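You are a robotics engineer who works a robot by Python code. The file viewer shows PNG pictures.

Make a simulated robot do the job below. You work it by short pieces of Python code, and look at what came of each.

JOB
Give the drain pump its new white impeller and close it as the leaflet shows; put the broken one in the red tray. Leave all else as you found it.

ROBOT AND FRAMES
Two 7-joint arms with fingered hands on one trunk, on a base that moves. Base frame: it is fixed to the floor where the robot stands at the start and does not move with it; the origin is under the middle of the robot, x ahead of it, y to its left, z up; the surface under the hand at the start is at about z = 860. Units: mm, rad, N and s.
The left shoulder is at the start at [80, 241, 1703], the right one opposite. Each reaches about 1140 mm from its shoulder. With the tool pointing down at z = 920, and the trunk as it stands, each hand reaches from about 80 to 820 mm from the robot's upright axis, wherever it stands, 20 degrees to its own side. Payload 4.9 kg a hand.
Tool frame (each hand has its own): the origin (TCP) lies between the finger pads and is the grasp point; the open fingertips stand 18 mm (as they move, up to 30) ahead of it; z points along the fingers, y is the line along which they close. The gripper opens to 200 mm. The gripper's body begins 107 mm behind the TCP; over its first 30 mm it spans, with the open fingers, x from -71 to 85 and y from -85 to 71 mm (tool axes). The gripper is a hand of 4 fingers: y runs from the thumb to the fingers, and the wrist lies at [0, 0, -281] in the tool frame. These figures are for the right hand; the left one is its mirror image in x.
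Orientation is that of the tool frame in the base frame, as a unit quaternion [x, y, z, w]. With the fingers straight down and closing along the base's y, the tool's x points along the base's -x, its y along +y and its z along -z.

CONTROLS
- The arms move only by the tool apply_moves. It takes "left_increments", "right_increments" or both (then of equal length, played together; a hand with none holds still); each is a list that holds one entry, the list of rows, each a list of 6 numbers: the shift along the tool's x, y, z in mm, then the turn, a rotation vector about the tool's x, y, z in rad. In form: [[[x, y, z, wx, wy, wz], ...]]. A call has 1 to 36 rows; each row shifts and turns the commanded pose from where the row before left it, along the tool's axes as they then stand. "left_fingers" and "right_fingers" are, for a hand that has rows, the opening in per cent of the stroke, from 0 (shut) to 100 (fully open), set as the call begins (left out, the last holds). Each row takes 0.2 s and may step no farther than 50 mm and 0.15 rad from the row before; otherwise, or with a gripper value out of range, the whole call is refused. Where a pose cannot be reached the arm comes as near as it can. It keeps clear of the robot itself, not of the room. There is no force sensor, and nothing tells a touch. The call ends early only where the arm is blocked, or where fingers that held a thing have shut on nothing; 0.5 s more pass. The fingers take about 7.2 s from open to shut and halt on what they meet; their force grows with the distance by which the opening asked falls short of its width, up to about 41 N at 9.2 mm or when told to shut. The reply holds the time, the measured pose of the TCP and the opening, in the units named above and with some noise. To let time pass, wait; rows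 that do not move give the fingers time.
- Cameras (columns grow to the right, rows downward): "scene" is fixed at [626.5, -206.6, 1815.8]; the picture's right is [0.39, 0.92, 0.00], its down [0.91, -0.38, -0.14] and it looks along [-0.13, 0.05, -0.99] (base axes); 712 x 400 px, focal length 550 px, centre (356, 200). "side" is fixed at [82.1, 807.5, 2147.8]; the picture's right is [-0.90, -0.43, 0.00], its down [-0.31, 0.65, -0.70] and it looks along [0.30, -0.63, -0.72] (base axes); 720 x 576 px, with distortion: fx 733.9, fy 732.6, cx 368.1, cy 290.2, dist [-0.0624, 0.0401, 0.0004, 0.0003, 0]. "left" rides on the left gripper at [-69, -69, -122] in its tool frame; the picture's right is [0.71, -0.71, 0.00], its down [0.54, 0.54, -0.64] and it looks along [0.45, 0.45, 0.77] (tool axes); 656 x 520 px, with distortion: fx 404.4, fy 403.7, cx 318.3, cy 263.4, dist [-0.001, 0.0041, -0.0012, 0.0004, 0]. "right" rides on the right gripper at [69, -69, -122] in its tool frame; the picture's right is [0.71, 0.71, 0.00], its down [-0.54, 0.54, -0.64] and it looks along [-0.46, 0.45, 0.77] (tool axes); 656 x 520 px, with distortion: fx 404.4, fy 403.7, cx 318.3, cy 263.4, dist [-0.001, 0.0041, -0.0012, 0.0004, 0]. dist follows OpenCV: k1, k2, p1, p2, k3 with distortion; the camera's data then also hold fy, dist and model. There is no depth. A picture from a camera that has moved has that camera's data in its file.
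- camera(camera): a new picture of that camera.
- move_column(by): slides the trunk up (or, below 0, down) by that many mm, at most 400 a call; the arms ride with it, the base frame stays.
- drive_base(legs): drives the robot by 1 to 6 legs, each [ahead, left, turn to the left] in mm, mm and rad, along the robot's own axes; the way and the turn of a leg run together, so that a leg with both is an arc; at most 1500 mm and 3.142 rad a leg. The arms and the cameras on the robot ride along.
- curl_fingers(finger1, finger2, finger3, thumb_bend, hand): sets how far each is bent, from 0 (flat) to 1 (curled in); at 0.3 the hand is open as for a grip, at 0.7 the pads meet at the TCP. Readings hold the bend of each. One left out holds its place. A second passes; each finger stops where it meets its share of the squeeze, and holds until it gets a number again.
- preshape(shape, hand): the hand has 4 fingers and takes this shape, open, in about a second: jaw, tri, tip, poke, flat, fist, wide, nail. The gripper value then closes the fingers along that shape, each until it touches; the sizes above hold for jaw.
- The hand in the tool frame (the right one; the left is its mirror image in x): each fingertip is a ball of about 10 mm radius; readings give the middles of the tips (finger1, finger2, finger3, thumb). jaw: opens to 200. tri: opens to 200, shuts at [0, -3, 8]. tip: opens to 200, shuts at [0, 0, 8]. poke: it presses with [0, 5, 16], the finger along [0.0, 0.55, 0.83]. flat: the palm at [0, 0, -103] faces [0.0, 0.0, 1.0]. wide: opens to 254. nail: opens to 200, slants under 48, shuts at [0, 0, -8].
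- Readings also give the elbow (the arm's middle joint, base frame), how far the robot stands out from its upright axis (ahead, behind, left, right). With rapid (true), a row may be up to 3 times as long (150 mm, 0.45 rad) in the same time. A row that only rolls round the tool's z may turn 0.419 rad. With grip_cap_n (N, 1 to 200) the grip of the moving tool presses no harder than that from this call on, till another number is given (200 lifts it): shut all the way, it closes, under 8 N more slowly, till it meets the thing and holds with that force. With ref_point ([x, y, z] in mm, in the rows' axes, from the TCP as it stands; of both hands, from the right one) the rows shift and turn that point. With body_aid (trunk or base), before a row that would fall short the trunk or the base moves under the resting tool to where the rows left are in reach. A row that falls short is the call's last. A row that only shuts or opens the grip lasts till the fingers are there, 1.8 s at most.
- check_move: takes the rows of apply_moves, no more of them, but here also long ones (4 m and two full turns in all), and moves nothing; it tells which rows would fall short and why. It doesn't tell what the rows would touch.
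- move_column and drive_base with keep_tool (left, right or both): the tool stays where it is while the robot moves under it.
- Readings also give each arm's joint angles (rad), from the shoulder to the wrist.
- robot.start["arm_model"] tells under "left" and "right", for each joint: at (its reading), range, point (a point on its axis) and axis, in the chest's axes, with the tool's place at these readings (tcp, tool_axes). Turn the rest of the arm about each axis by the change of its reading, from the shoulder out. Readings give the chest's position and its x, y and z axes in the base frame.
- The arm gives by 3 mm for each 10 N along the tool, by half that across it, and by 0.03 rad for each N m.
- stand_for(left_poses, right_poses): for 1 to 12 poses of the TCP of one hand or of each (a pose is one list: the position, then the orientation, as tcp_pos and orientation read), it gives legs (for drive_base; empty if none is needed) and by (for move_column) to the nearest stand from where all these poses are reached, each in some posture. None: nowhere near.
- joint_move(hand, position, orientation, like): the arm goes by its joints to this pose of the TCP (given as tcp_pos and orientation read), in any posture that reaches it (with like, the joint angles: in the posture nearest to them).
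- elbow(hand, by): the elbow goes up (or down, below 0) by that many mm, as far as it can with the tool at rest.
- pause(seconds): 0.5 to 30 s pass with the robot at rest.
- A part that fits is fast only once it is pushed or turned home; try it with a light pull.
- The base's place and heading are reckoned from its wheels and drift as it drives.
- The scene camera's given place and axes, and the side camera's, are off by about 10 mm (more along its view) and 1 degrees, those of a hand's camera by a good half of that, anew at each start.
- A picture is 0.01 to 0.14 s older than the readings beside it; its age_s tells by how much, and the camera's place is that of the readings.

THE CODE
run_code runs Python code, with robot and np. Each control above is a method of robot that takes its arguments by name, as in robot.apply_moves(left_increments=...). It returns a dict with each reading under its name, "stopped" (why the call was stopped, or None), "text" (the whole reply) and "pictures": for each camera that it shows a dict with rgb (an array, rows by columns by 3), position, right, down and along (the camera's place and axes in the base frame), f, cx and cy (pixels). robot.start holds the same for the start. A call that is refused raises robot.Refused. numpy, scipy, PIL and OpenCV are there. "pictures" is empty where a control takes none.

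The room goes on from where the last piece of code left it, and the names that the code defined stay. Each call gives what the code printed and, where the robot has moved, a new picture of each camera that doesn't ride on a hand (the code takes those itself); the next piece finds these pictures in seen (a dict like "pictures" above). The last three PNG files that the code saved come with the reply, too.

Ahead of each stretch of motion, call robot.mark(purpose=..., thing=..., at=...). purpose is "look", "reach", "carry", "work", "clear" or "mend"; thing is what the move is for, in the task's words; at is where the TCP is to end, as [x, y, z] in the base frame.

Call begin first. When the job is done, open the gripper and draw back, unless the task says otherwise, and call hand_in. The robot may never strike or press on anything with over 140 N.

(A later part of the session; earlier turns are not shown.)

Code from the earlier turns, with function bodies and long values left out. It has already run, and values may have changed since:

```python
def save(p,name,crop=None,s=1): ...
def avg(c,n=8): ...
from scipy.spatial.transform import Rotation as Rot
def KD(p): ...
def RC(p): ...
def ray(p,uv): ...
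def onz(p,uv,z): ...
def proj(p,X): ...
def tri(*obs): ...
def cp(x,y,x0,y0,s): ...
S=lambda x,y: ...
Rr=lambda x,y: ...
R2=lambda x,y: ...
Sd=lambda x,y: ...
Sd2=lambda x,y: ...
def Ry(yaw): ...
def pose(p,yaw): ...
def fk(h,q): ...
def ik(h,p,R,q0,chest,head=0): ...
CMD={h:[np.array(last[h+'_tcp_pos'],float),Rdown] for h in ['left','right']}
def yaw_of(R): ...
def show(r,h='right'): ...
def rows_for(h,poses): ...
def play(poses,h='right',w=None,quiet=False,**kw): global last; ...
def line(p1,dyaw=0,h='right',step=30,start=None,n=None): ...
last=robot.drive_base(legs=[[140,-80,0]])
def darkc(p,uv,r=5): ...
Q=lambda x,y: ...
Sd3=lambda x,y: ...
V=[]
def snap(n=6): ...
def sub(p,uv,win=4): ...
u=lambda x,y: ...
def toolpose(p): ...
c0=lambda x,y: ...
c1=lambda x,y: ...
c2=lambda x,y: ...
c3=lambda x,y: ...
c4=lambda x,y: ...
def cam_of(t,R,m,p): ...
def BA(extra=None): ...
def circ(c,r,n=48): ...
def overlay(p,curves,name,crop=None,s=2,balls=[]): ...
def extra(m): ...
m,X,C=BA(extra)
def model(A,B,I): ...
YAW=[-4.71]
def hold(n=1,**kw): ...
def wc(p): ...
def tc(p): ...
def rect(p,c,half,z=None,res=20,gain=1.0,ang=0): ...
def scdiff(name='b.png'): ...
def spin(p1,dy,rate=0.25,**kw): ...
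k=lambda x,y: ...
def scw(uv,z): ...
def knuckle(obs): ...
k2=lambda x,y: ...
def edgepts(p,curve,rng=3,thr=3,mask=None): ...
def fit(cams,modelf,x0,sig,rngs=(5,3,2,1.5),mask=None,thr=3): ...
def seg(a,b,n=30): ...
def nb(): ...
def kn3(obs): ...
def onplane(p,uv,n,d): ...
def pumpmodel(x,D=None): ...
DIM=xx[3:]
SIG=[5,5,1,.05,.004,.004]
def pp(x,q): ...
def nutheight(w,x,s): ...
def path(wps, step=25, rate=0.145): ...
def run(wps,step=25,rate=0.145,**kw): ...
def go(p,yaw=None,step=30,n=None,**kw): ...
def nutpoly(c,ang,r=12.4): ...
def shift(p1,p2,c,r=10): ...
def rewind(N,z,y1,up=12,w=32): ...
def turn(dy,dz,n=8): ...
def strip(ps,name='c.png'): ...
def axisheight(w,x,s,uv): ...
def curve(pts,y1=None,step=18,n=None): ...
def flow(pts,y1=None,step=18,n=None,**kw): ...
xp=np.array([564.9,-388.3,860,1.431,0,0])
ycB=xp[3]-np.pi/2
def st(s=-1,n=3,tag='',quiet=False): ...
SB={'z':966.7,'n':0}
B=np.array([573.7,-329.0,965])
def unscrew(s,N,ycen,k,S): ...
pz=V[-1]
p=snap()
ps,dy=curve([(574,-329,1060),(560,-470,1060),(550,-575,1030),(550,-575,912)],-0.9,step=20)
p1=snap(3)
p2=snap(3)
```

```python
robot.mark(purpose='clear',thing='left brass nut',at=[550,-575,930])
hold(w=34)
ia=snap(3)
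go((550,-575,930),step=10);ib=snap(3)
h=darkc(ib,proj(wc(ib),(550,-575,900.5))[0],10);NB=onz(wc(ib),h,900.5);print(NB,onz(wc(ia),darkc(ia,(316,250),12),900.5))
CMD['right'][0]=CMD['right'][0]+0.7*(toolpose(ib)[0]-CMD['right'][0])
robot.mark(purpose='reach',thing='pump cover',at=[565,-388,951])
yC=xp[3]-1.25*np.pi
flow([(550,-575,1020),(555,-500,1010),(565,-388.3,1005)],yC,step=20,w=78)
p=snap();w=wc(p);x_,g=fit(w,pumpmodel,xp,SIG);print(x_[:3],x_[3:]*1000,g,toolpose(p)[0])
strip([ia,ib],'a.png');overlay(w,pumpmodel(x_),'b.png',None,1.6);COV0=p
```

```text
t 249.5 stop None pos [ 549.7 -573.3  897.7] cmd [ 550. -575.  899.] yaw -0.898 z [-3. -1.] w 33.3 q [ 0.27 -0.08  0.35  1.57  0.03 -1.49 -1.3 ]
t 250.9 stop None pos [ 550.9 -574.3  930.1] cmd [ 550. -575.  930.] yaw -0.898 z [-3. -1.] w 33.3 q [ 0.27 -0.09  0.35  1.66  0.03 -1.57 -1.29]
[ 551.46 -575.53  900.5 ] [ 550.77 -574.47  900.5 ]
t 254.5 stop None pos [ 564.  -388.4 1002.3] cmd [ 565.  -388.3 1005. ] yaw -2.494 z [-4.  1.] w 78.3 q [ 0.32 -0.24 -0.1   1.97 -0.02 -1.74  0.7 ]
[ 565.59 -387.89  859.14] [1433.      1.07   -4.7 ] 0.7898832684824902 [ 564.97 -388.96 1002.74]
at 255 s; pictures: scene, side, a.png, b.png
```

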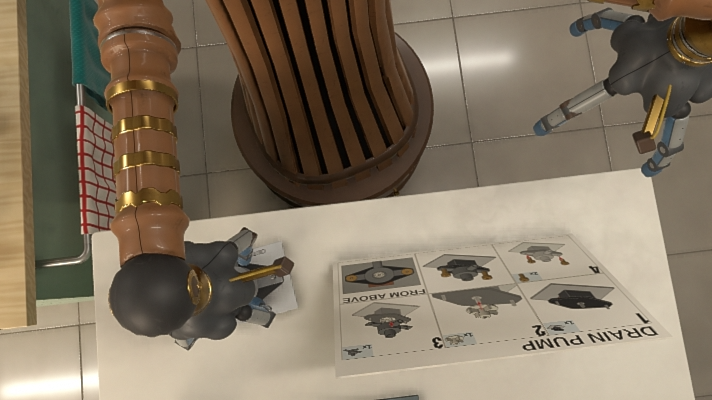

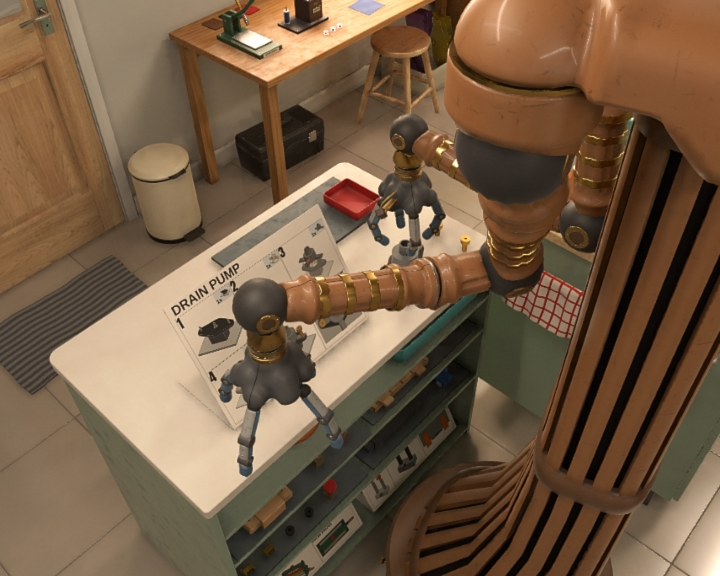

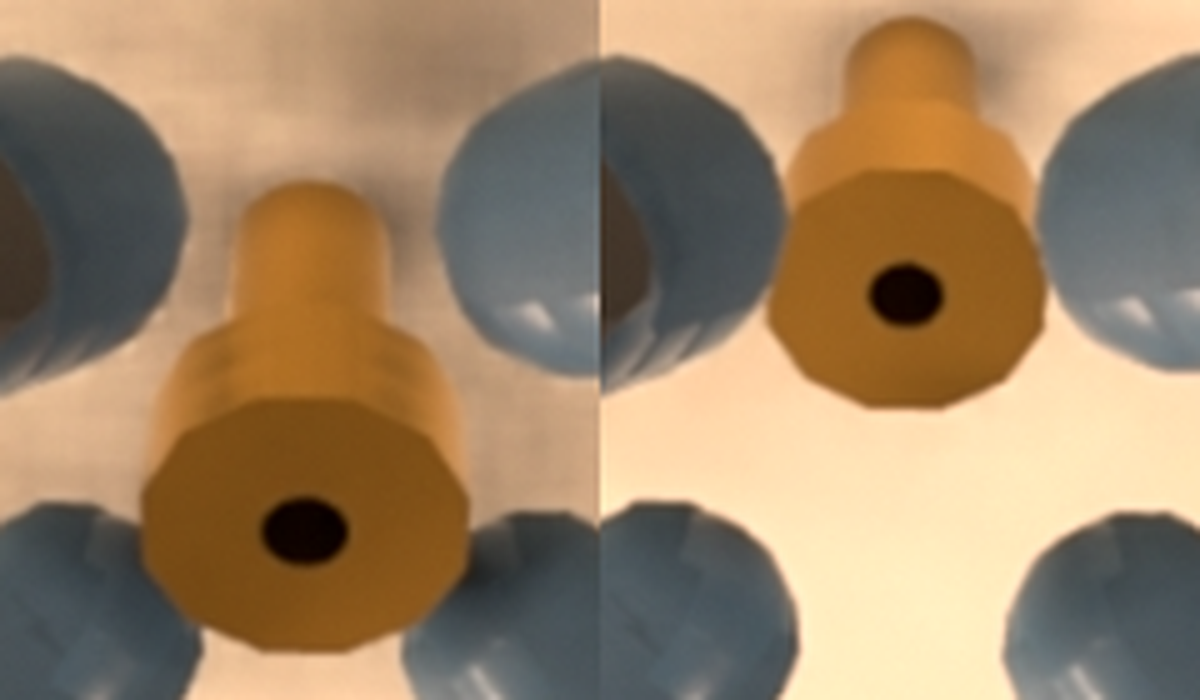

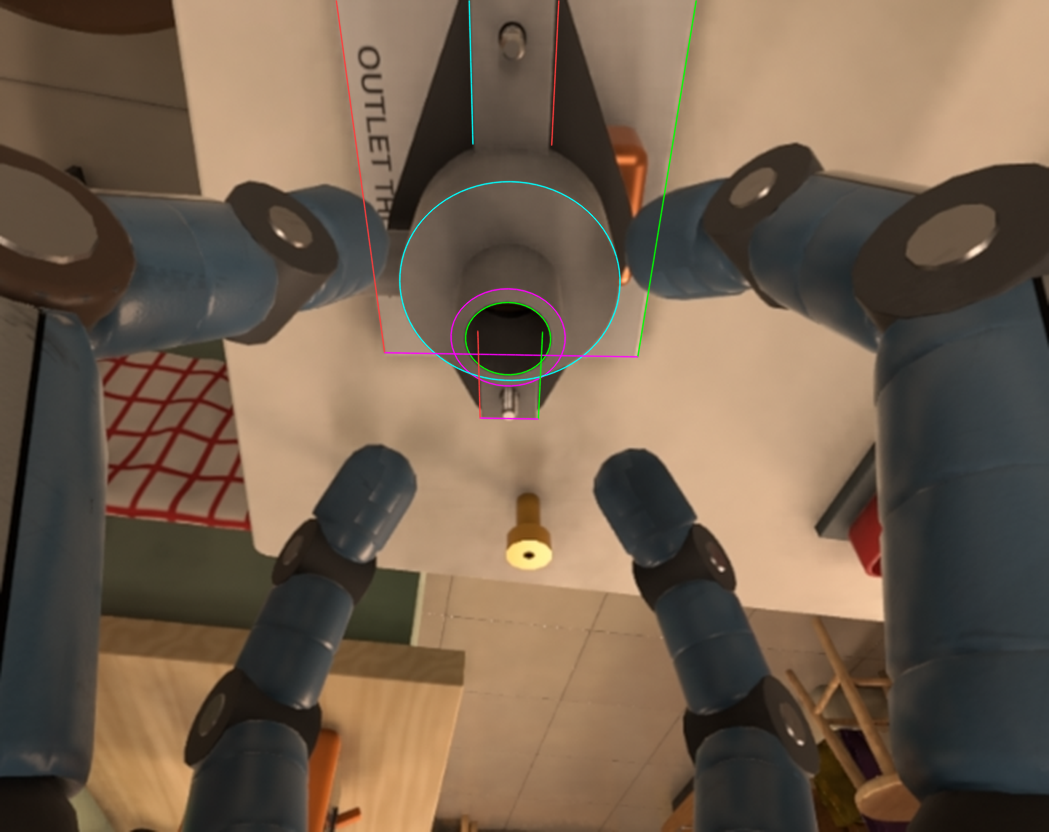

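```python
def rebase(p,k=0.7): CMD['right'][0]=CMD['right'][0]+k*(toolpose(p)[0]-CMD['right'][0])
rebase(p)
cc=np.array([565.3,-388.2])
go((*cc,951),step=12)
hold(w=0,grip_cap_n=12)
COV1=snap()
robot.mark(purpose='carry',thing='pump cover',at=[672,-545,894])
go((*cc,956),n=4);COV2=snap()
print(shift(COV1,COV2,(318,298),30),shift(COV1,COV2,(215,90),20))
save(np.hstack([p['rgb'][0:400,170:470] for p in (COV1,COV2)]),'a.png',s=2.5)
```

```text
t 256.0 stop None pos [ 563.9 -387.5  951.1] cmd [ 565.3 -388.2  951. ] yaw -2.494 z [-4.  1.] w 78.3 q [ 0.31 -0.24 -0.09  1.85 -0.02 -1.61  0.7 ]
t 257.6 stop None pos [ 563.5 -387.8  951. ] cmd [ 565.3 -388.2  951. ] yaw -2.494 z [-4.  1.] w 56.1 q [ 0.32 -0.24 -0.09  1.85 -0.02 -1.61  0.7 ]
t 258.7 stop None pos [ 564.9 -387.9  958.4] cmd [ 565.3 -388.2  956. ] yaw -2.494 z [-3.  3.] w 56.1 q [ 0.31 -0.24 -0.09  1.86 -0.02 -1.63  0.7 ]
(array([0.12, 0.12]), 0.999) (array([ 1.12, -3.5 ]), 0.987)
at 259 s; pictures: scene, side, a.png
```

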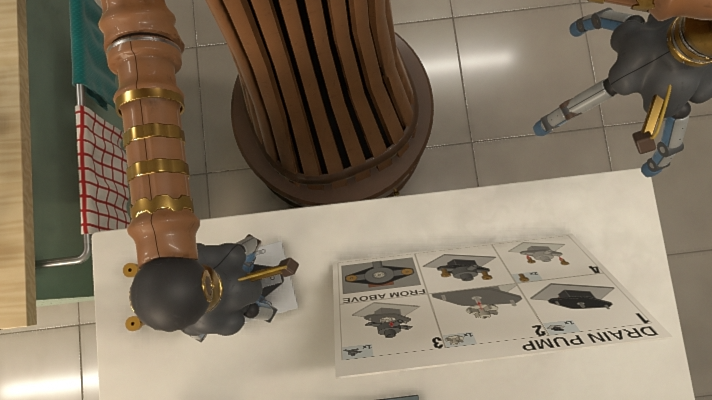

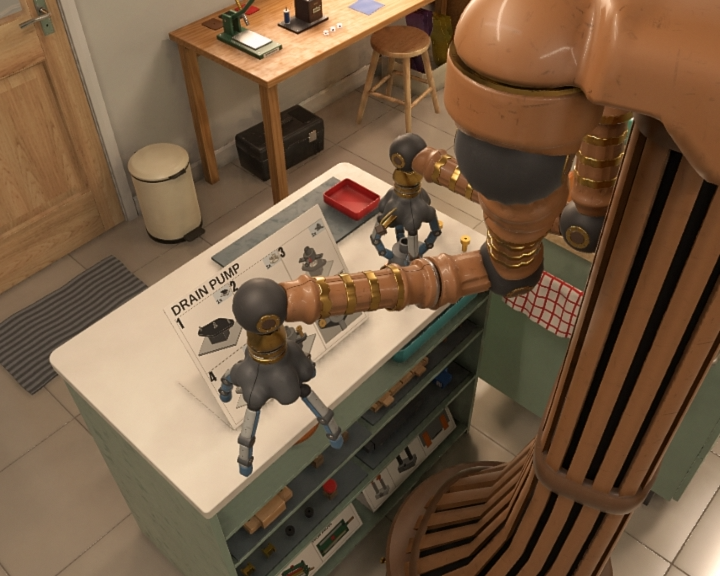

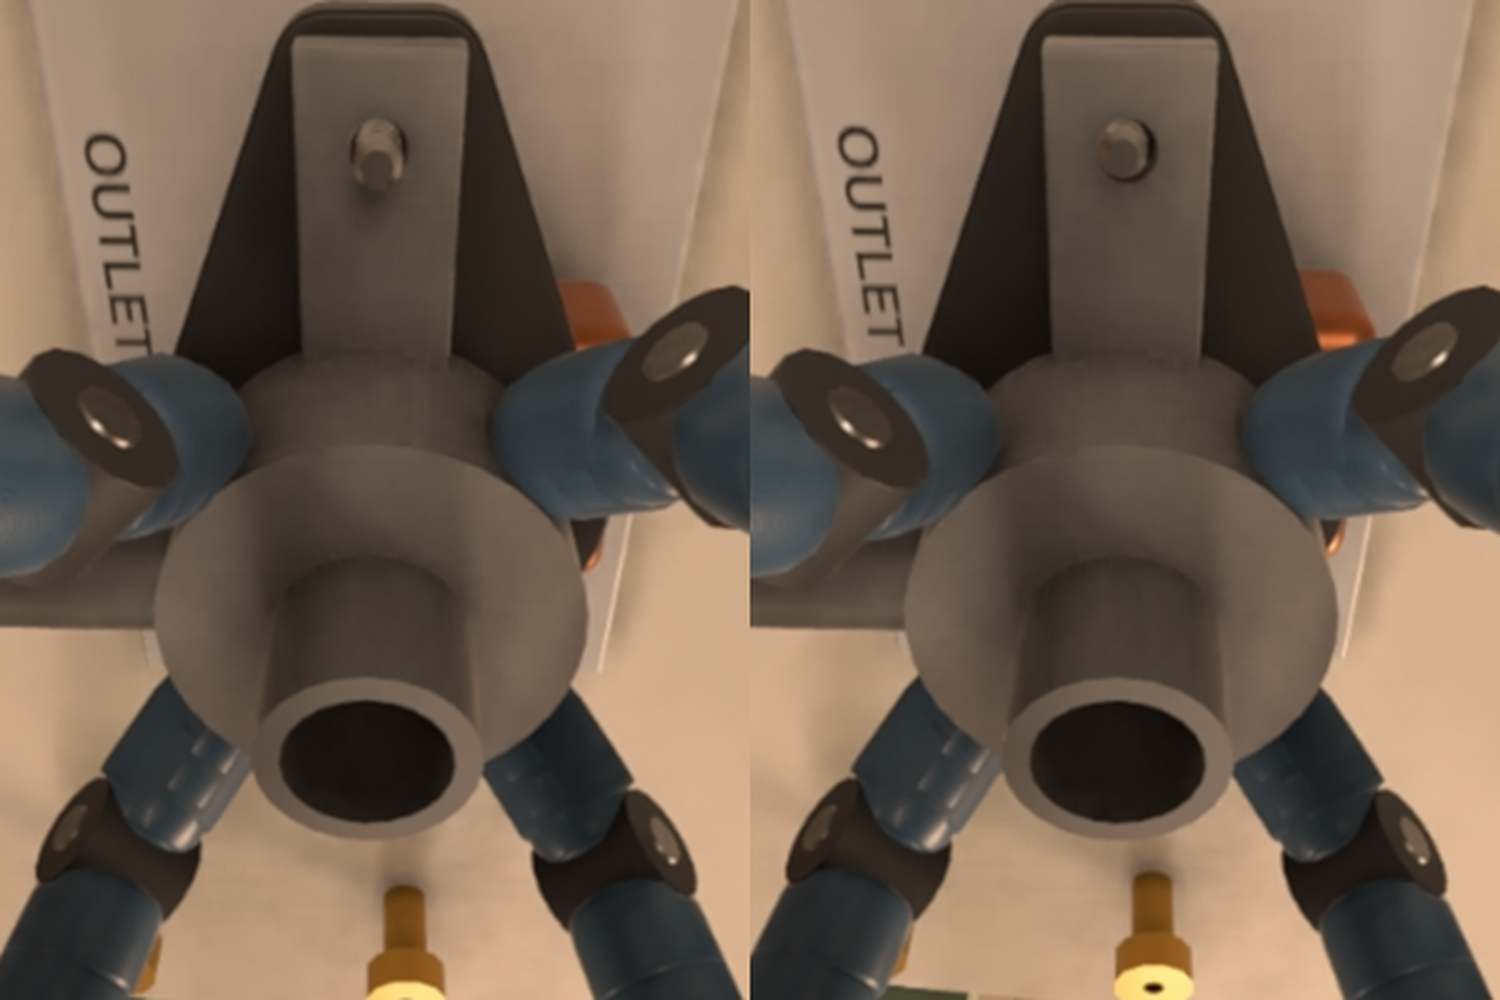

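```python
go((*cc,975),step=5);COV3=snap()
go((*cc,1000),step=9);COV4=snap()
flow([(600,-440,1012),(662,-535,1000),(662,-535,905)],step=20)
p1=snap(3);rebase(p1)
def touchdown(z0,zmin,c,r,p1,thr=0.35,dz=1.2):
    z=z0;go((*CMD['right'][0][:2],z),step=2.5)
    while True:
        p2=snap(3);s=shift(p1,p2,c,r);print(z,s,toolpose(p2)[0])
        if s[0][1]>=thr or z<=zmin: return p2
        z-=dz;go((*CMD['right'][0][:2],z),n=1,quiet=True)
p2=touchdown(893,888,(318,298),30,p1)
save(np.hstack([p['rgb'][0:400,170:470] for p in (COV3,COV4,p2)]),'a.png',s=1.7)
sc=avg('scene');save(sc,'b.png',(185,230,305,340),8)
```

```text
t 260.1 stop None pos [ 563.4 -387.4  976.3] cmd [ 565.3 -388.2  975. ] yaw -2.494 z [-4.  1.] w 56.1 q [ 0.31 -0.24 -0.09  1.91 -0.02 -1.67  0.7 ]
t 261.1 stop None pos [ 564.6 -387.3 1001.4] cmd [ 565.3 -388.2 1000. ] yaw -2.494 z [-3.  3.] w 56.5 q [ 0.31 -0.24 -0.09  1.97 -0.02 -1.73  0.7 ]
t 264.0 stop None pos [ 660.5 -535.4  905.7] cmd [ 662. -535.  905.] yaw -2.494 z [-5.  3.] w 56.5 q [ 0.41  0.09  0.05  1.41 -0.01 -1.5   0.47]
t 265.3 stop None pos [ 660.2 -534.7  893.7] cmd [ 661.35 -535.31  893.  ] yaw -2.494 z [-3.  3.] w 56.5 q [ 0.41  0.09  0.05  1.37 -0.01 -1.47  0.47]
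893 (array([0.  , 0.12]), 0.999) [ 660.8  -534.87  893.3 ]
891.8 (array([0.62, 0.5 ]), 0.997) [ 661.04 -535.29  892.88]
at 266 s; pictures: scene, side, a.png, b.png
```

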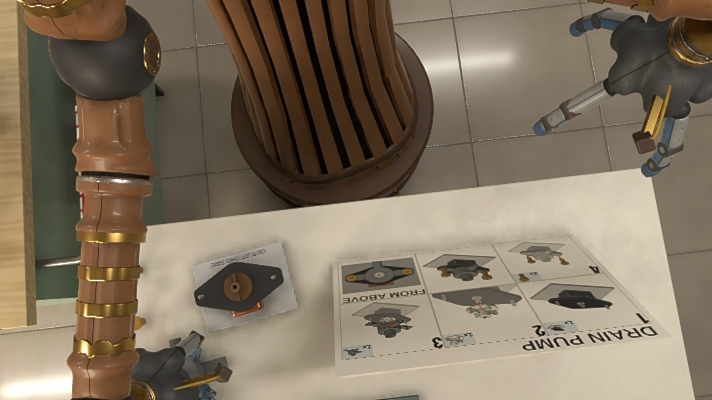

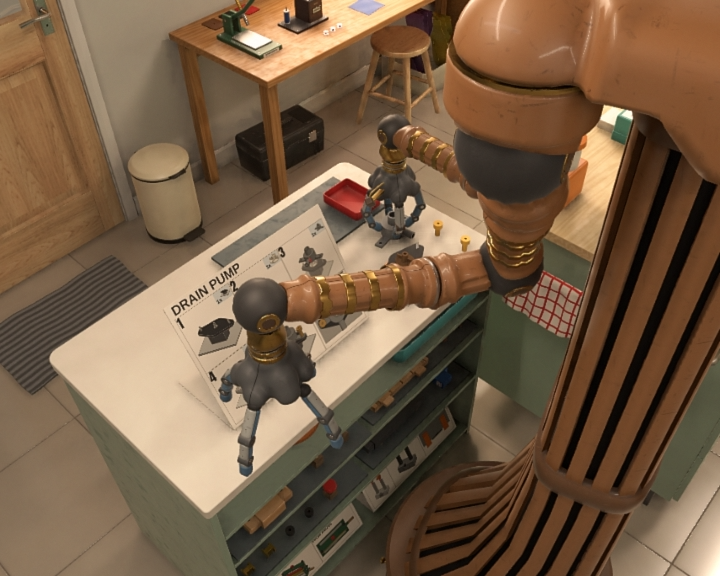

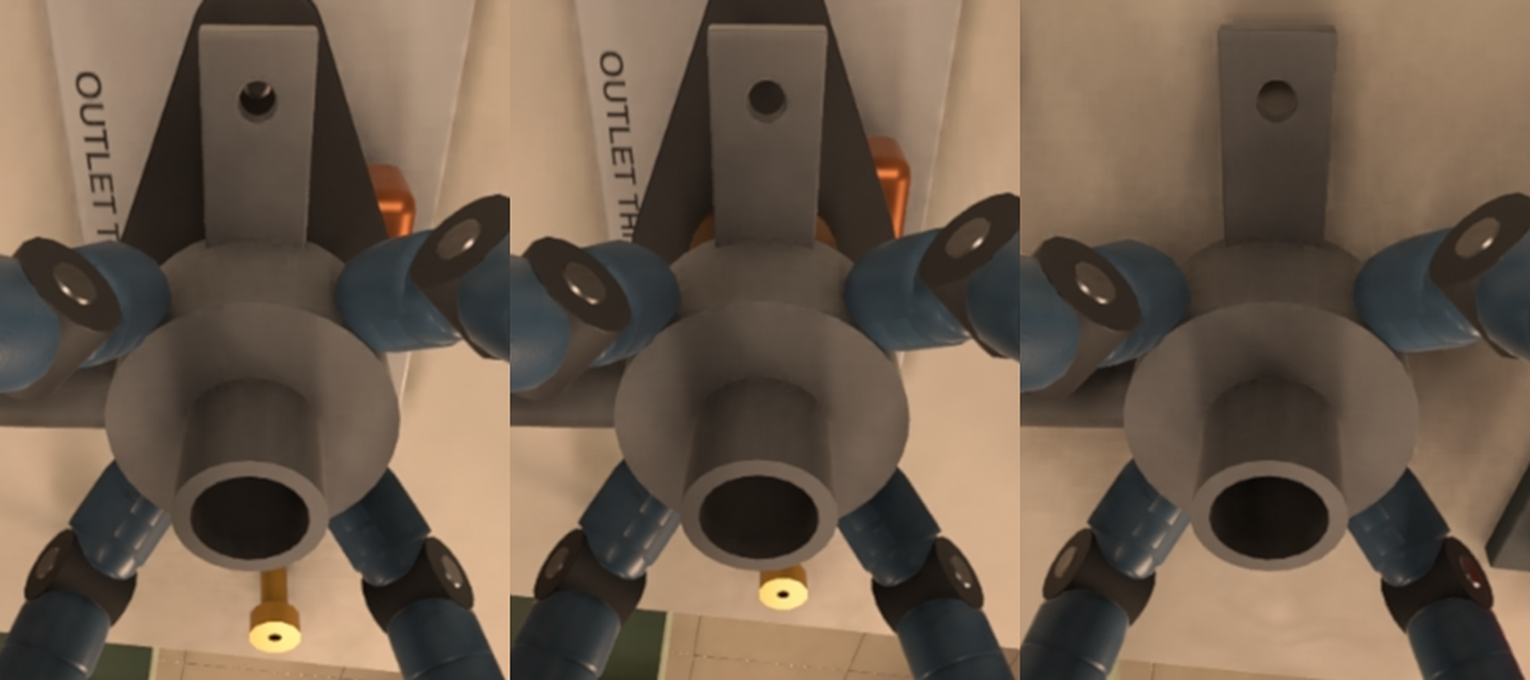

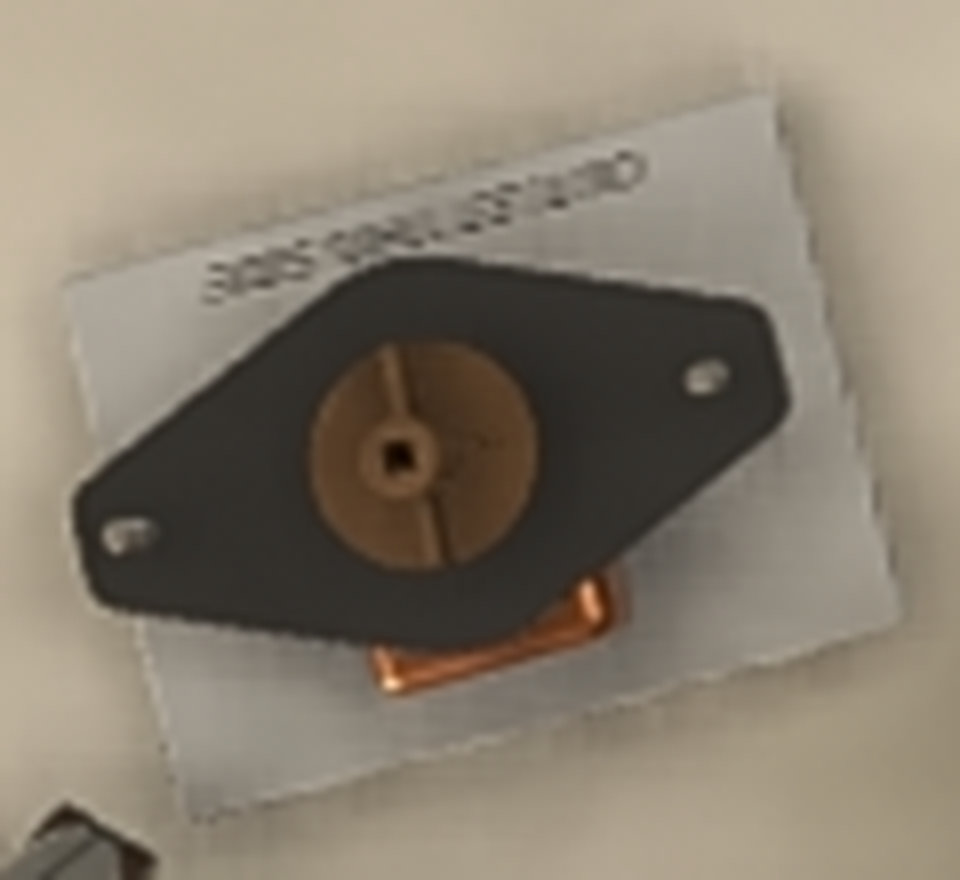

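```python
robot.mark(purpose='clear',thing='pump cover',at=[661,-535,950])
hold(w=76);COVP=snap(3);print(toolpose(COVP)[0])
go((*CMD['right'][0][:2],948),step=15);COVQ=snap(3);rebase(COVQ)
robot.mark(purpose='reach',thing='broken impeller',at=[565.3,-388.2,948])
flow([(655,-525,1000),(590,-425,1000),(565.3,-388.2,1000),(565.3,-388.2,978)],step=20,w=32)
p=snap(8);IMP0=p;save(p,'a.png',(200,0,440,310),4)
save(np.clip(p['rgb']*1.8,0,255),'b.png',(260,140,380,260),8)
```

```text
t 266.9 stop None pos [ 660.4 -534.7  891.8] cmd [ 661.35 -535.31  891.8 ] yaw -2.494 z [-4.  1.] w 75.3 q [ 0.41  0.09  0.05  1.37 -0.01 -1.46  0.46]
[ 660.52 -534.89  891.94]
t 268.1 stop None pos [ 660.7 -535.1  948.7] cmd [ 661.35 -535.31  948.  ] yaw -2.494 z [-3.  3.] w 75.3 q [ 0.4   0.07  0.06  1.53 -0.01 -1.6   0.47]
t 270.5 stop None pos [ 565.2 -386.4  978.9] cmd [ 565.3 -388.2  978. ] yaw -2.494 z [-4.  1.] w 31.0 q [ 0.29 -0.24 -0.07  1.92 -0.02 -1.68  0.71]
at 271 s; pictures: scene, side, a.png, b.png
```

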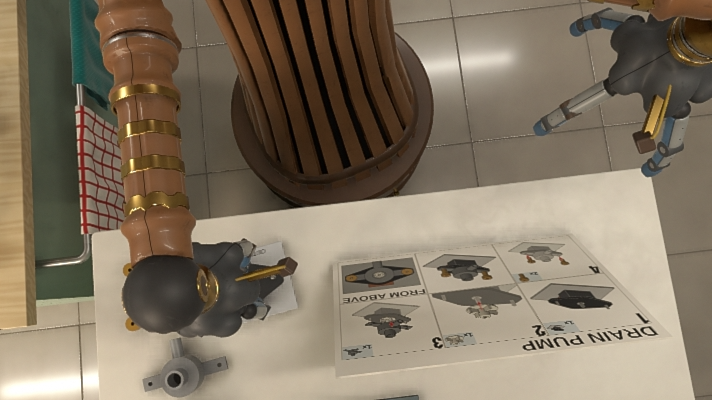

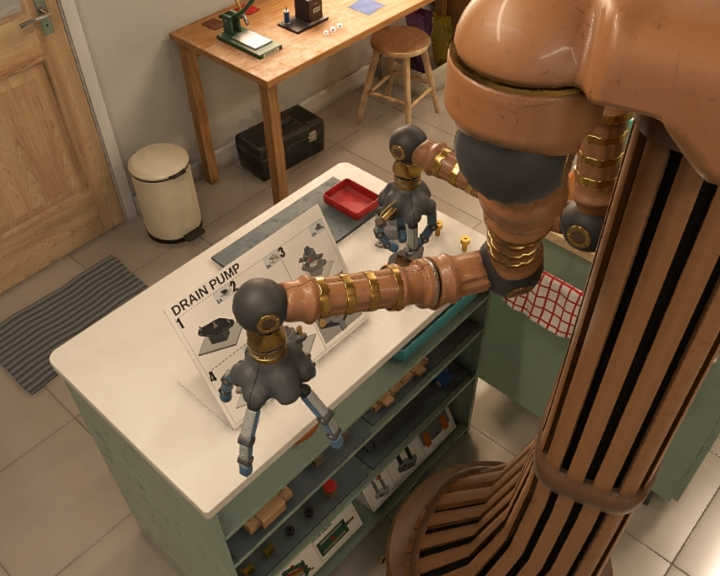

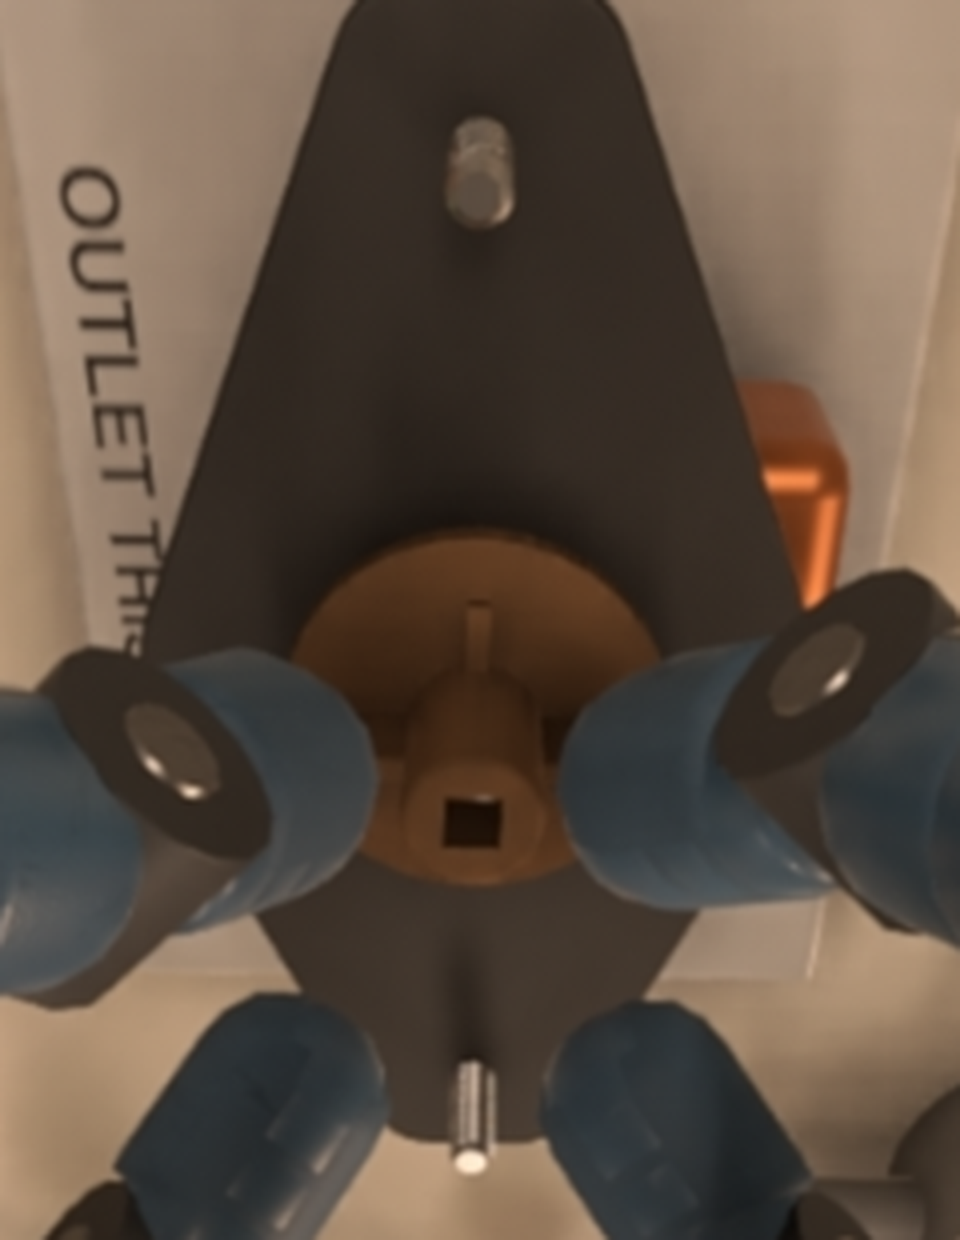

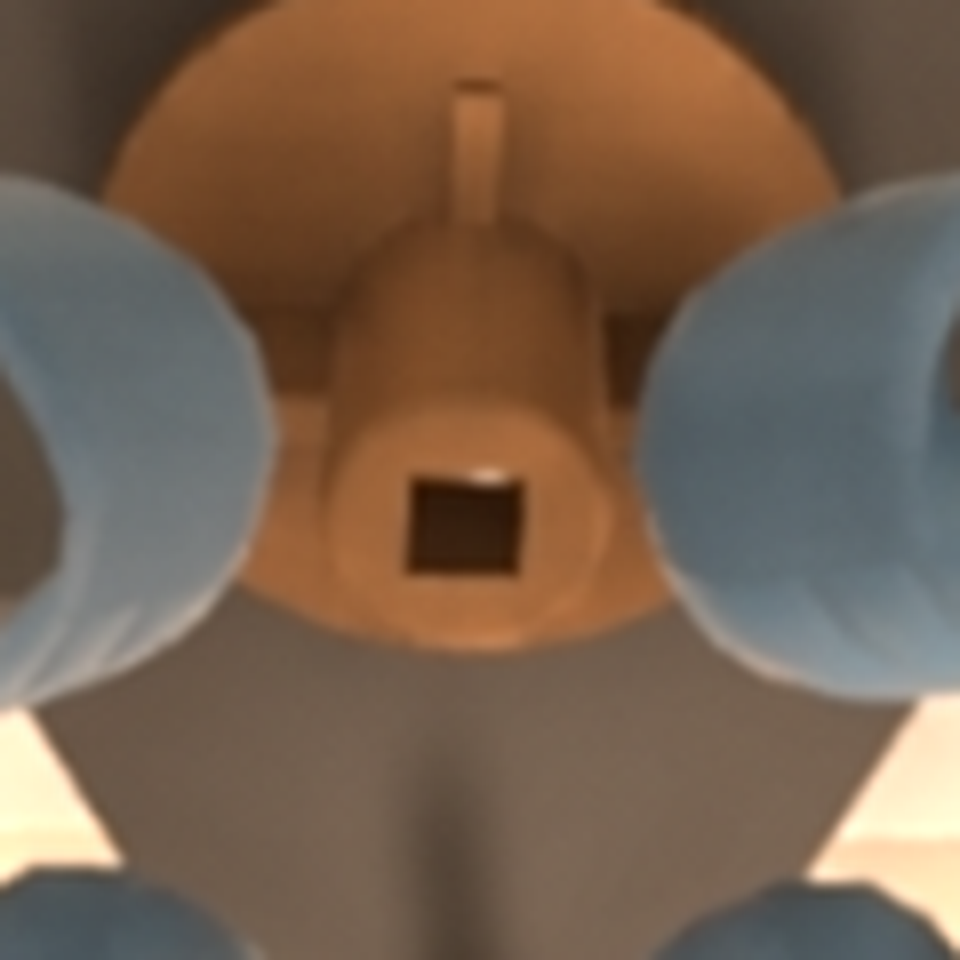

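```python
def xf(x,L):
    R=Rot.from_rotvec([x[4],x[5],0])*Rot.from_euler('z',x[3]);return [R.apply(c)+x[:3] for c in L]
def plateL():
    a,b,hp=DIM[5:8];return [seg((-a,b,hp),(a,b,hp),40),seg((-a,-b,hp),(a,-b,hp),40),seg((-a,-b,hp),(-a,b,hp),30),seg((a,-b,hp),(a,b,hp),30)]
w=wc(IMP0);xb,g=fit(w,lambda x:xf(x,plateL()+[circ((-59.7,0,76.3),2.5,20),circ((59.7,0,76.3),2.5,20)]),[565.3,-388.2,860,1.432,0,0],[3,3,1,.03,.003,.003]);print(xb[:3],xb[3:]*1000,g)
def loc(w,x,uv,h): 
    R=Rot.from_rotvec([x[4],x[5],0])*Rot.from_euler('z',x[3]);n=R.apply([0,0,1]);P=onplane(w,uv,n,n@x[:3]+h);return R.inv().apply(P-x[:3])
e=lambda x,y:cp(x,y,200,0,4)
for q in [(337,35),(160,590),(632,50),(800,595),(258,915),(340,1035),(697,912),(632,1000),(470,1142)]: print(q,loc(w,xb,e(*q),56))
f_=lambda x,y:cp(x,y,260,140,8)
hh=axisheight(w,xb,0,f_(466,527));print('hub top',hh)
for q in [(409,478),(524,481),(520,577),(405,574),(325,520),(611,520),(468,402)]: print(q,loc(w,xb,f_(*q),hh[0]))
for z in (60,62,64): print(z,'disc near',loc(w,xb,e(478,535),z),'far',loc(w,xb,e(474,886),z),'hub foot',loc(w,xb,f_(475,213),z),'vane foot',loc(w,xb,f_(640,316),z))
for z in (72,74,76,78): print(z,'vane top',loc(w,xb,f_(620,404),z))
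overlay(w,xf(xb,plateL()+[circ((-59.7,0,76.3),2.5,20),circ((59.7,0,76.3),2.5,20)]),'a.png',(180,0,460,310),3.5)
```

```text
[ 565.4  -387.89  859.84] [1434.17    1.3     1.75] 0.7204301075268817
(337, 35) [69.25 14.34 56.  ]
(160, 590) [13.52 37.69 56.  ]
(632, 50) [ 68.29 -13.81  56.  ]
(800, 595) [ 13.84 -37.35  56.  ]
(258, 915) [-32.67  29.76  56.  ]
(340, 1035) [-53.49  19.57  56.  ]
(697, 912) [-31.28 -29.64  56.  ]
(632, 1000) [-46.45 -21.94  56.  ]
(470, 1142) [-74.15   0.73  56.  ]
hub top (np.float64(84.99221760038087), array([0.53]))
(409, 478) [ 3.03  3.63 84.99]
(524, 481) [ 2.93 -2.57 84.99]
(520, 577) [-3.16 -2.47 84.99]
(405, 574) [-3.05  3.87 84.99]
(325, 520) [ 0.34  8.2  84.99]
(611, 520) [ 0.56 -7.34 84.99]
(468, 402) [ 7.7   0.48 84.99]
60 disc near [22.21  0.41 60.  ] far [-24.85   0.48  60.  ] hub foot [ 6.25  0.32 60.  ] vane foot [-0.37 -9.72 60.  ]
62 disc near [23.02  0.4  62.  ] far [-23.51   0.47  62.  ] hub foot [ 7.24  0.31 62.  ] vane foot [ 0.69 -9.62 62.  ]
64 disc near [23.82  0.4  64.  ] far [-22.17   0.46  64.  ] hub foot [ 8.22  0.3  64.  ] vane foot [ 1.75 -9.51 64.  ]
72 vane top [ 0.37 -8.18 72.  ]
74 vane top [ 1.49 -8.08 74.  ]
76 vane top [ 2.62 -7.99 76.  ]
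78 vane top [ 3.75 -7.89 78.  ]
at 271 s; pictures: a.png
```

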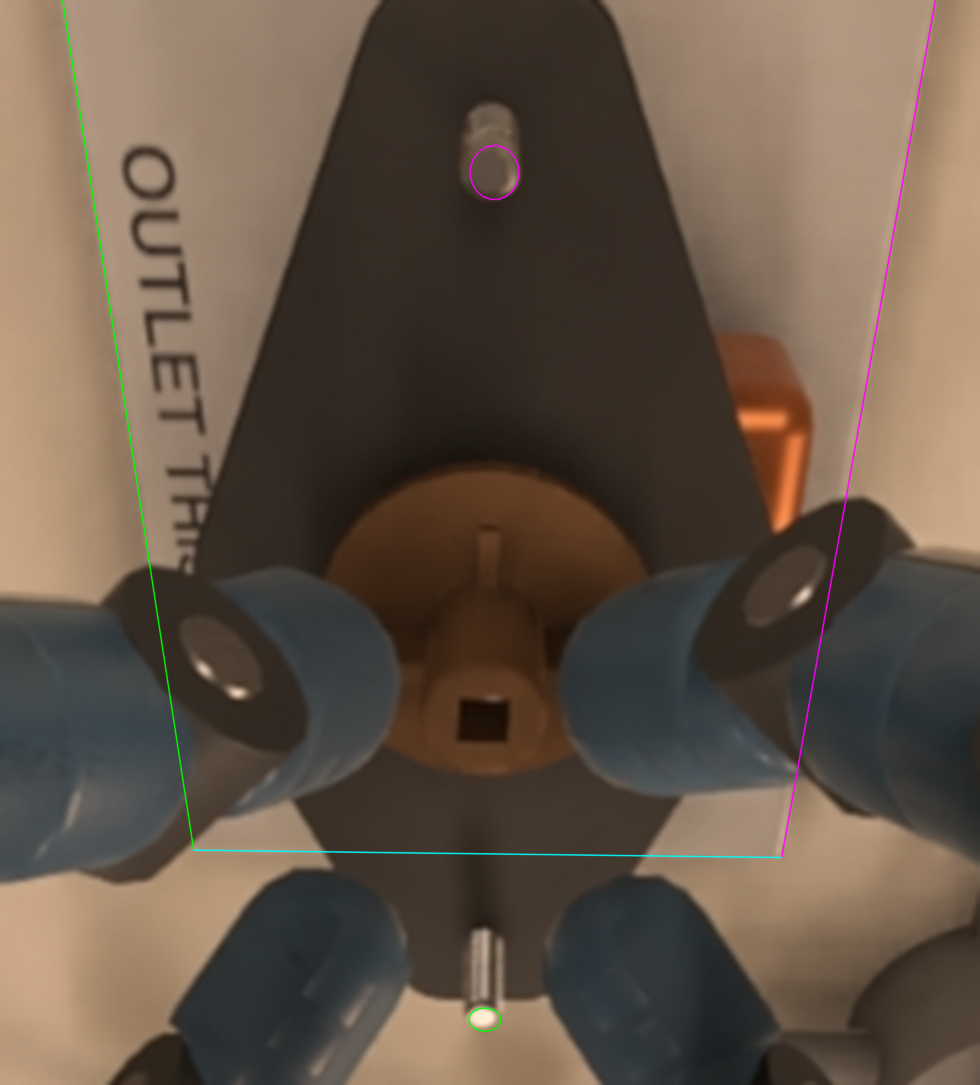

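```python
def flangeL():
    L=[]
    for s in (-1,1):
        for t in (-1,1): L.append(seg((s*18,t*(FL[0]-FL[1]*18),FL[2]),(s*66,t*(FL[0]-FL[1]*66),FL[2]),24))
    return L
def baseL(): return plateL()+flangeL()+[circ((-59.7,0,76.3),2.5,20),circ((59.7,0,76.3),2.5,20)]
FL=[43.2,0.424,56]
def mf(x):
    FL[:2]=x[6:8];return xf(x,baseL())
xx,g=fit(w,mf,np.r_[xb,FL[:2]],[3,3,1,.03,.003,.003,1,.02],rngs=(3,2,1.5));FL[:2]=xx[6:8];xb=xx[:6];print(xb[:3],xb[3:]*1000,FL,g,axisheight(w,xb,0,f_(466,527)))
hub=onz(w,f_(466,527),944.9);t,R=toolpose(IMP0);print(hub,t)
rebase(IMP0,1.0)
go((*hub[:2],945.5),step=7)
pa=snap(3)
hold(w=0,grip_cap_n=12);IMP1=snap();print(IMP1['tips'].ravel())
robot.mark(purpose='work',thing='broken impeller',at=[hub[0],hub[1],985])
go((*hub[:2],949),n=4);IMP2=snap();print(IMP2['tips'].ravel())
print(shift(IMP1,IMP2,(316,248),14),shift(IMP1,IMP2,(320,62),20))
save(np.clip(1.3*np.hstack([p['rgb'][0:400,200:440] for p in (pa,IMP1,IMP2)]),0,255),'a.png',s=2.1)
```

```text
[ 565.33 -387.9   859.73] [1434.44    4.83   -6.25] [np.float64(43.98702423624243), np.float64(0.4322250634143901), 56] 0.7914110429447853 (np.float64(84.43014526556465), array([0.15]))
[ 565.03 -387.88  944.9 ] [ 565.08 -386.66  978.54]
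t 271.9 stop None pos [ 563.6 -389.9  945.7] cmd [ 565.03 -387.88  945.5 ] yaw -2.494 z [-5.  3.] w 31.0 q [ 0.29 -0.24 -0.07  1.83 -0.02 -1.6   0.7 ]
t 273.4 stop None pos [ 564.2 -388.8  945.6] cmd [ 565.03 -387.88  945.5 ] yaw -2.494 z [-5.  3.] w 10.1 q [ 0.29 -0.24 -0.07  1.83 -0.02 -1.6   0.7 ]
[ 16.   -0.5   7.9   0.6  14.9   6.7 -14.4  -0.1   7.8   0.2 -13.9   7.9]
t 274.5 stop None pos [ 563.2 -387.9  949.1] cmd [ 565.03 -387.88  949.  ] yaw -2.494 z [-8.  4.] w 10.1 q [ 0.29 -0.24 -0.07  1.84 -0.01 -1.61  0.7 ]
[ 16.   -0.5   7.9   0.6  14.9   6.7 -14.4  -0.1   7.8   0.2 -13.9   7.9]
(array([-0.12, -0.25]), 0.996) (array([-0.25, -2.5 ]), 0.977)
at 275 s; pictures: scene, side, a.png
```

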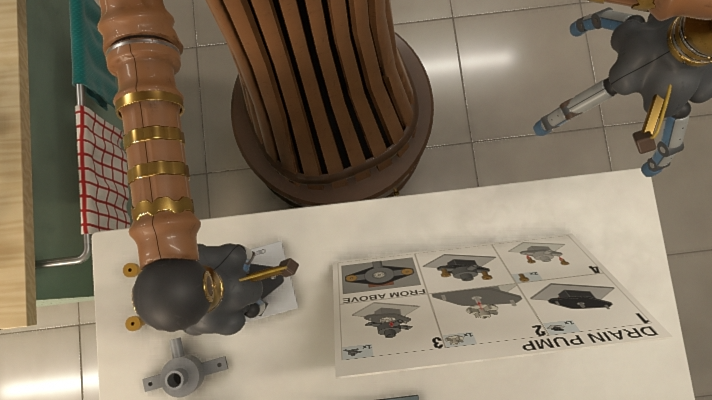

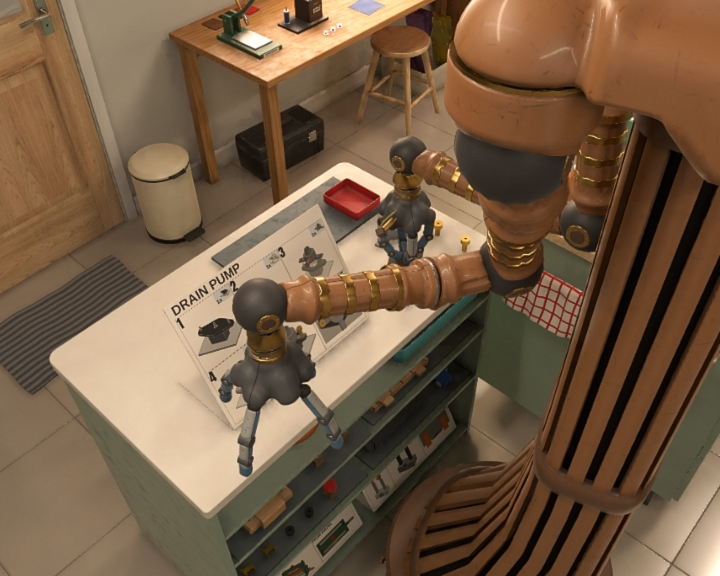

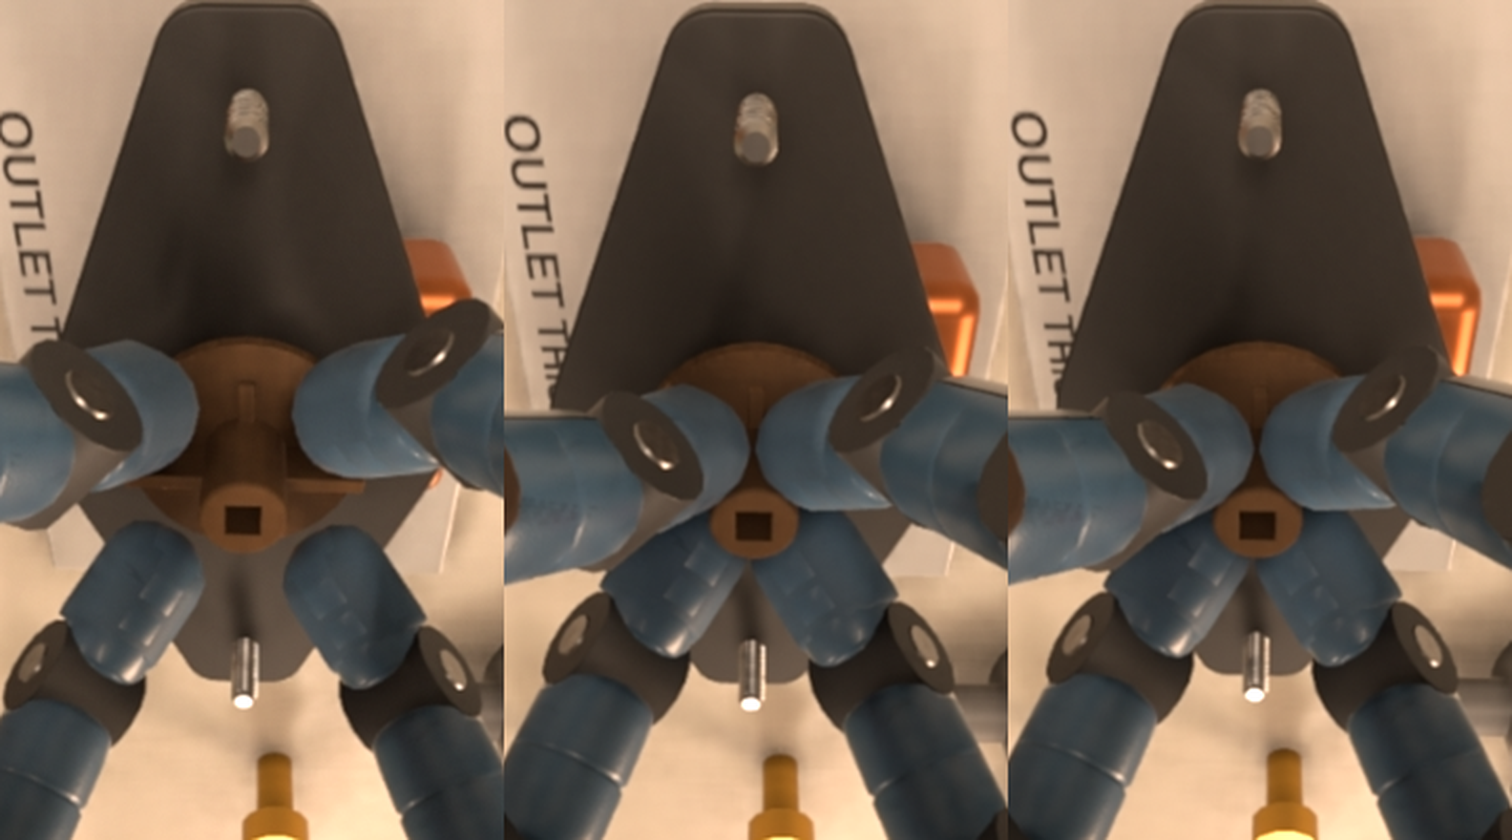

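```python
go((*hub[:2],971),step=4);IMP3=snap();print(shift(IMP1,IMP3,(316,248),14))
x_,g=fit(wc(IMP3),lambda x:xf(x,baseL()),xb,[3,3,2,.03,.003,.003]);print(x_[:3],x_[3:]*1000,g)
for z in (890,895,900): 
    c_=[onz(C[0],u(*a),z) for a in [(197,280),(20,380),(153,490),(310,422)]];print(z,np.array(c_)[:,:2].round(0).tolist(),np.mean(c_,0))
print([onz(C[0],u(*a),863).round(0) for a in [(199,264),(317,393)]])
ps,dy=curve([(565,-388,1010),(700,-500,1020),(803,-585,990),(803,-585,915)],step=22)
print(robot.check_move(right_increments=[rows_for('right',ps+[(np.array([803,-585,892.]),ps[-1][1])])])['text'])
save(IMP3,'a.png',None,1.6)
```

```text
t 276.0 stop None pos [ 565.1 -390.4  972.4] cmd [ 565.03 -387.88  971.  ] yaw -2.494 z [-3.  1.] w 10.0 q [ 0.29 -0.24 -0.07  1.9  -0.02 -1.66  0.7 ]
(array([ 0.75, -0.12]), 0.997)
[ 564.81 -388.46  860.61] [1435.14    6.11   -7.14] 0.7770700636942676
890 [[730.0, -611.0], [860.0, -650.0], [890.0, -556.0], [768.0, -518.0]] [ 812.06 -583.91  890.  ]
895 [[726.0, -611.0], [854.0, -650.0], [884.0, -557.0], [763.0, -519.0]] [ 806.97 -584.34  895.  ]
900 [[723.0, -611.0], [848.0, -649.0], [878.0, -558.0], [759.0, -521.0]] [ 801.89 -584.78  900.  ]
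[array([ 741., -616.,  863.]), array([ 768., -520.,  863.])]
every row is in reach
right fingertips at the last pose, as now bent (base frame): [[815.0, -576.0, 884.0], [812.0, -599.0, 884.0], [791.0, -594.0, 884.0], [794.0, -575.0, 884.0]]
at 276 s; pictures: scene, side, a.png
```

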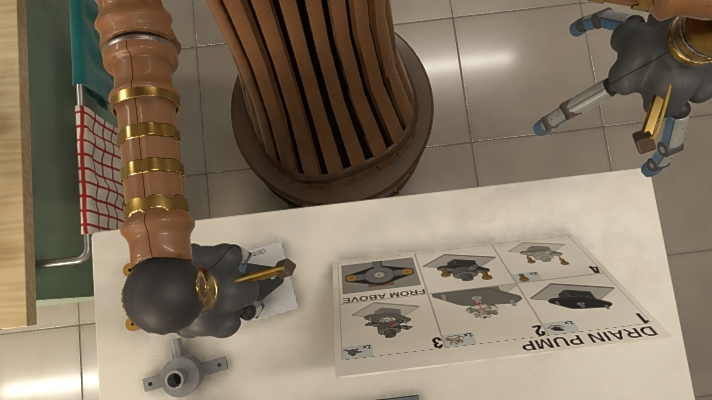

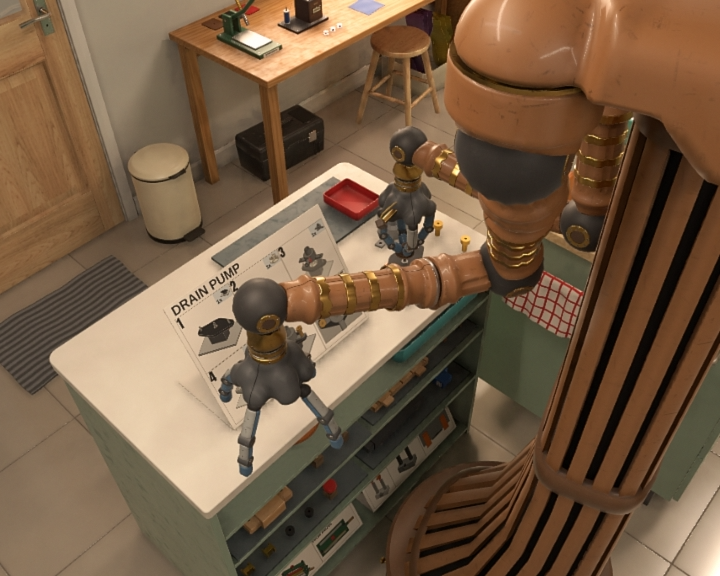

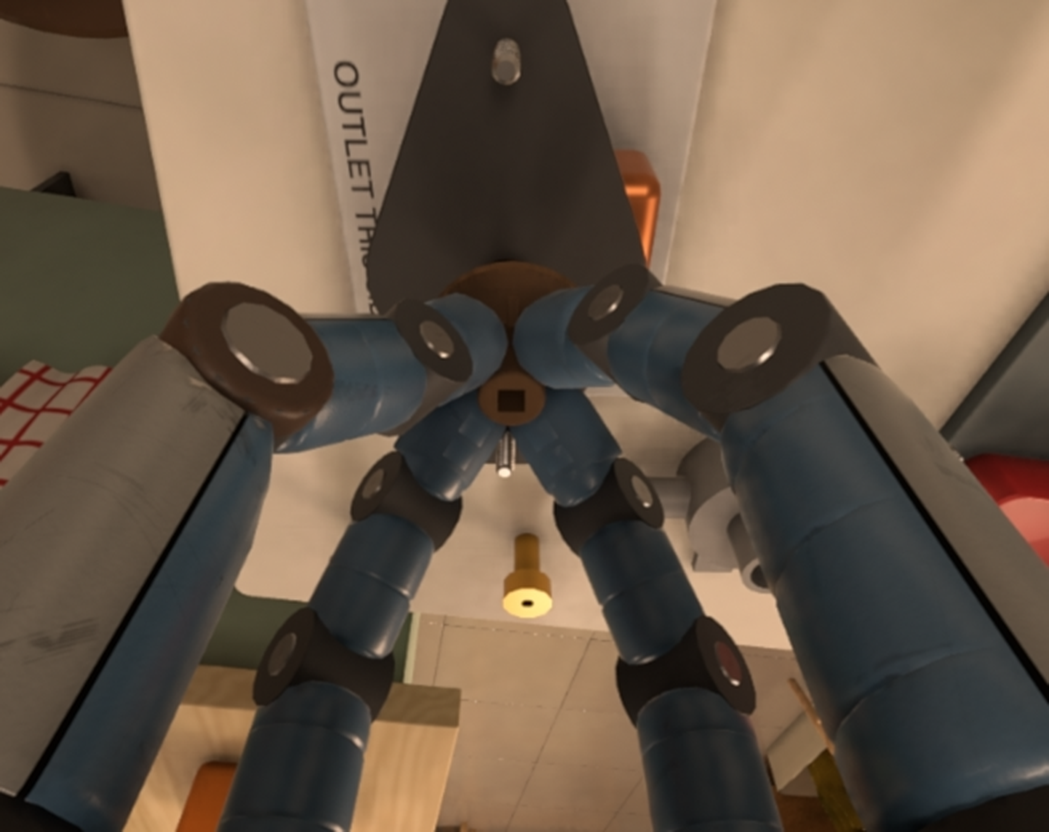

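```python
robot.mark(purpose='carry',thing='broken impeller',at=[804,-583,892])
flow([(565,-388,1020),(700,-500,1010),(804,-583,990),(804,-583,912)],step=22)
p1=snap(4);rebase(p1);w=wc(p1);print(last['right_elbow'],last['chest position'])
overlay(w,[np.array([[726,-611,895],[854,-650,895],[884,-557,895],[763,-519,895],[726,-611,895.]]),circ((804,-583,865),23)],'a.png',None,1.6)
sc=avg('scene');save(sc,'b.png',(185,230,305,340),8)
```

```text
t 280.6 stop None pos [ 803.1 -584.6  912.3] cmd [ 804. -583.  912.] yaw -2.494 z [-4.  1.] w 9.6 q [ 0.4   0.48  0.04  0.87 -0.02 -1.35  0.48]
[443.8, -420.3, 1326.7] [146.1, -79.7, 1702.5]
at 281 s; pictures: scene, side, a.png, b.png
```

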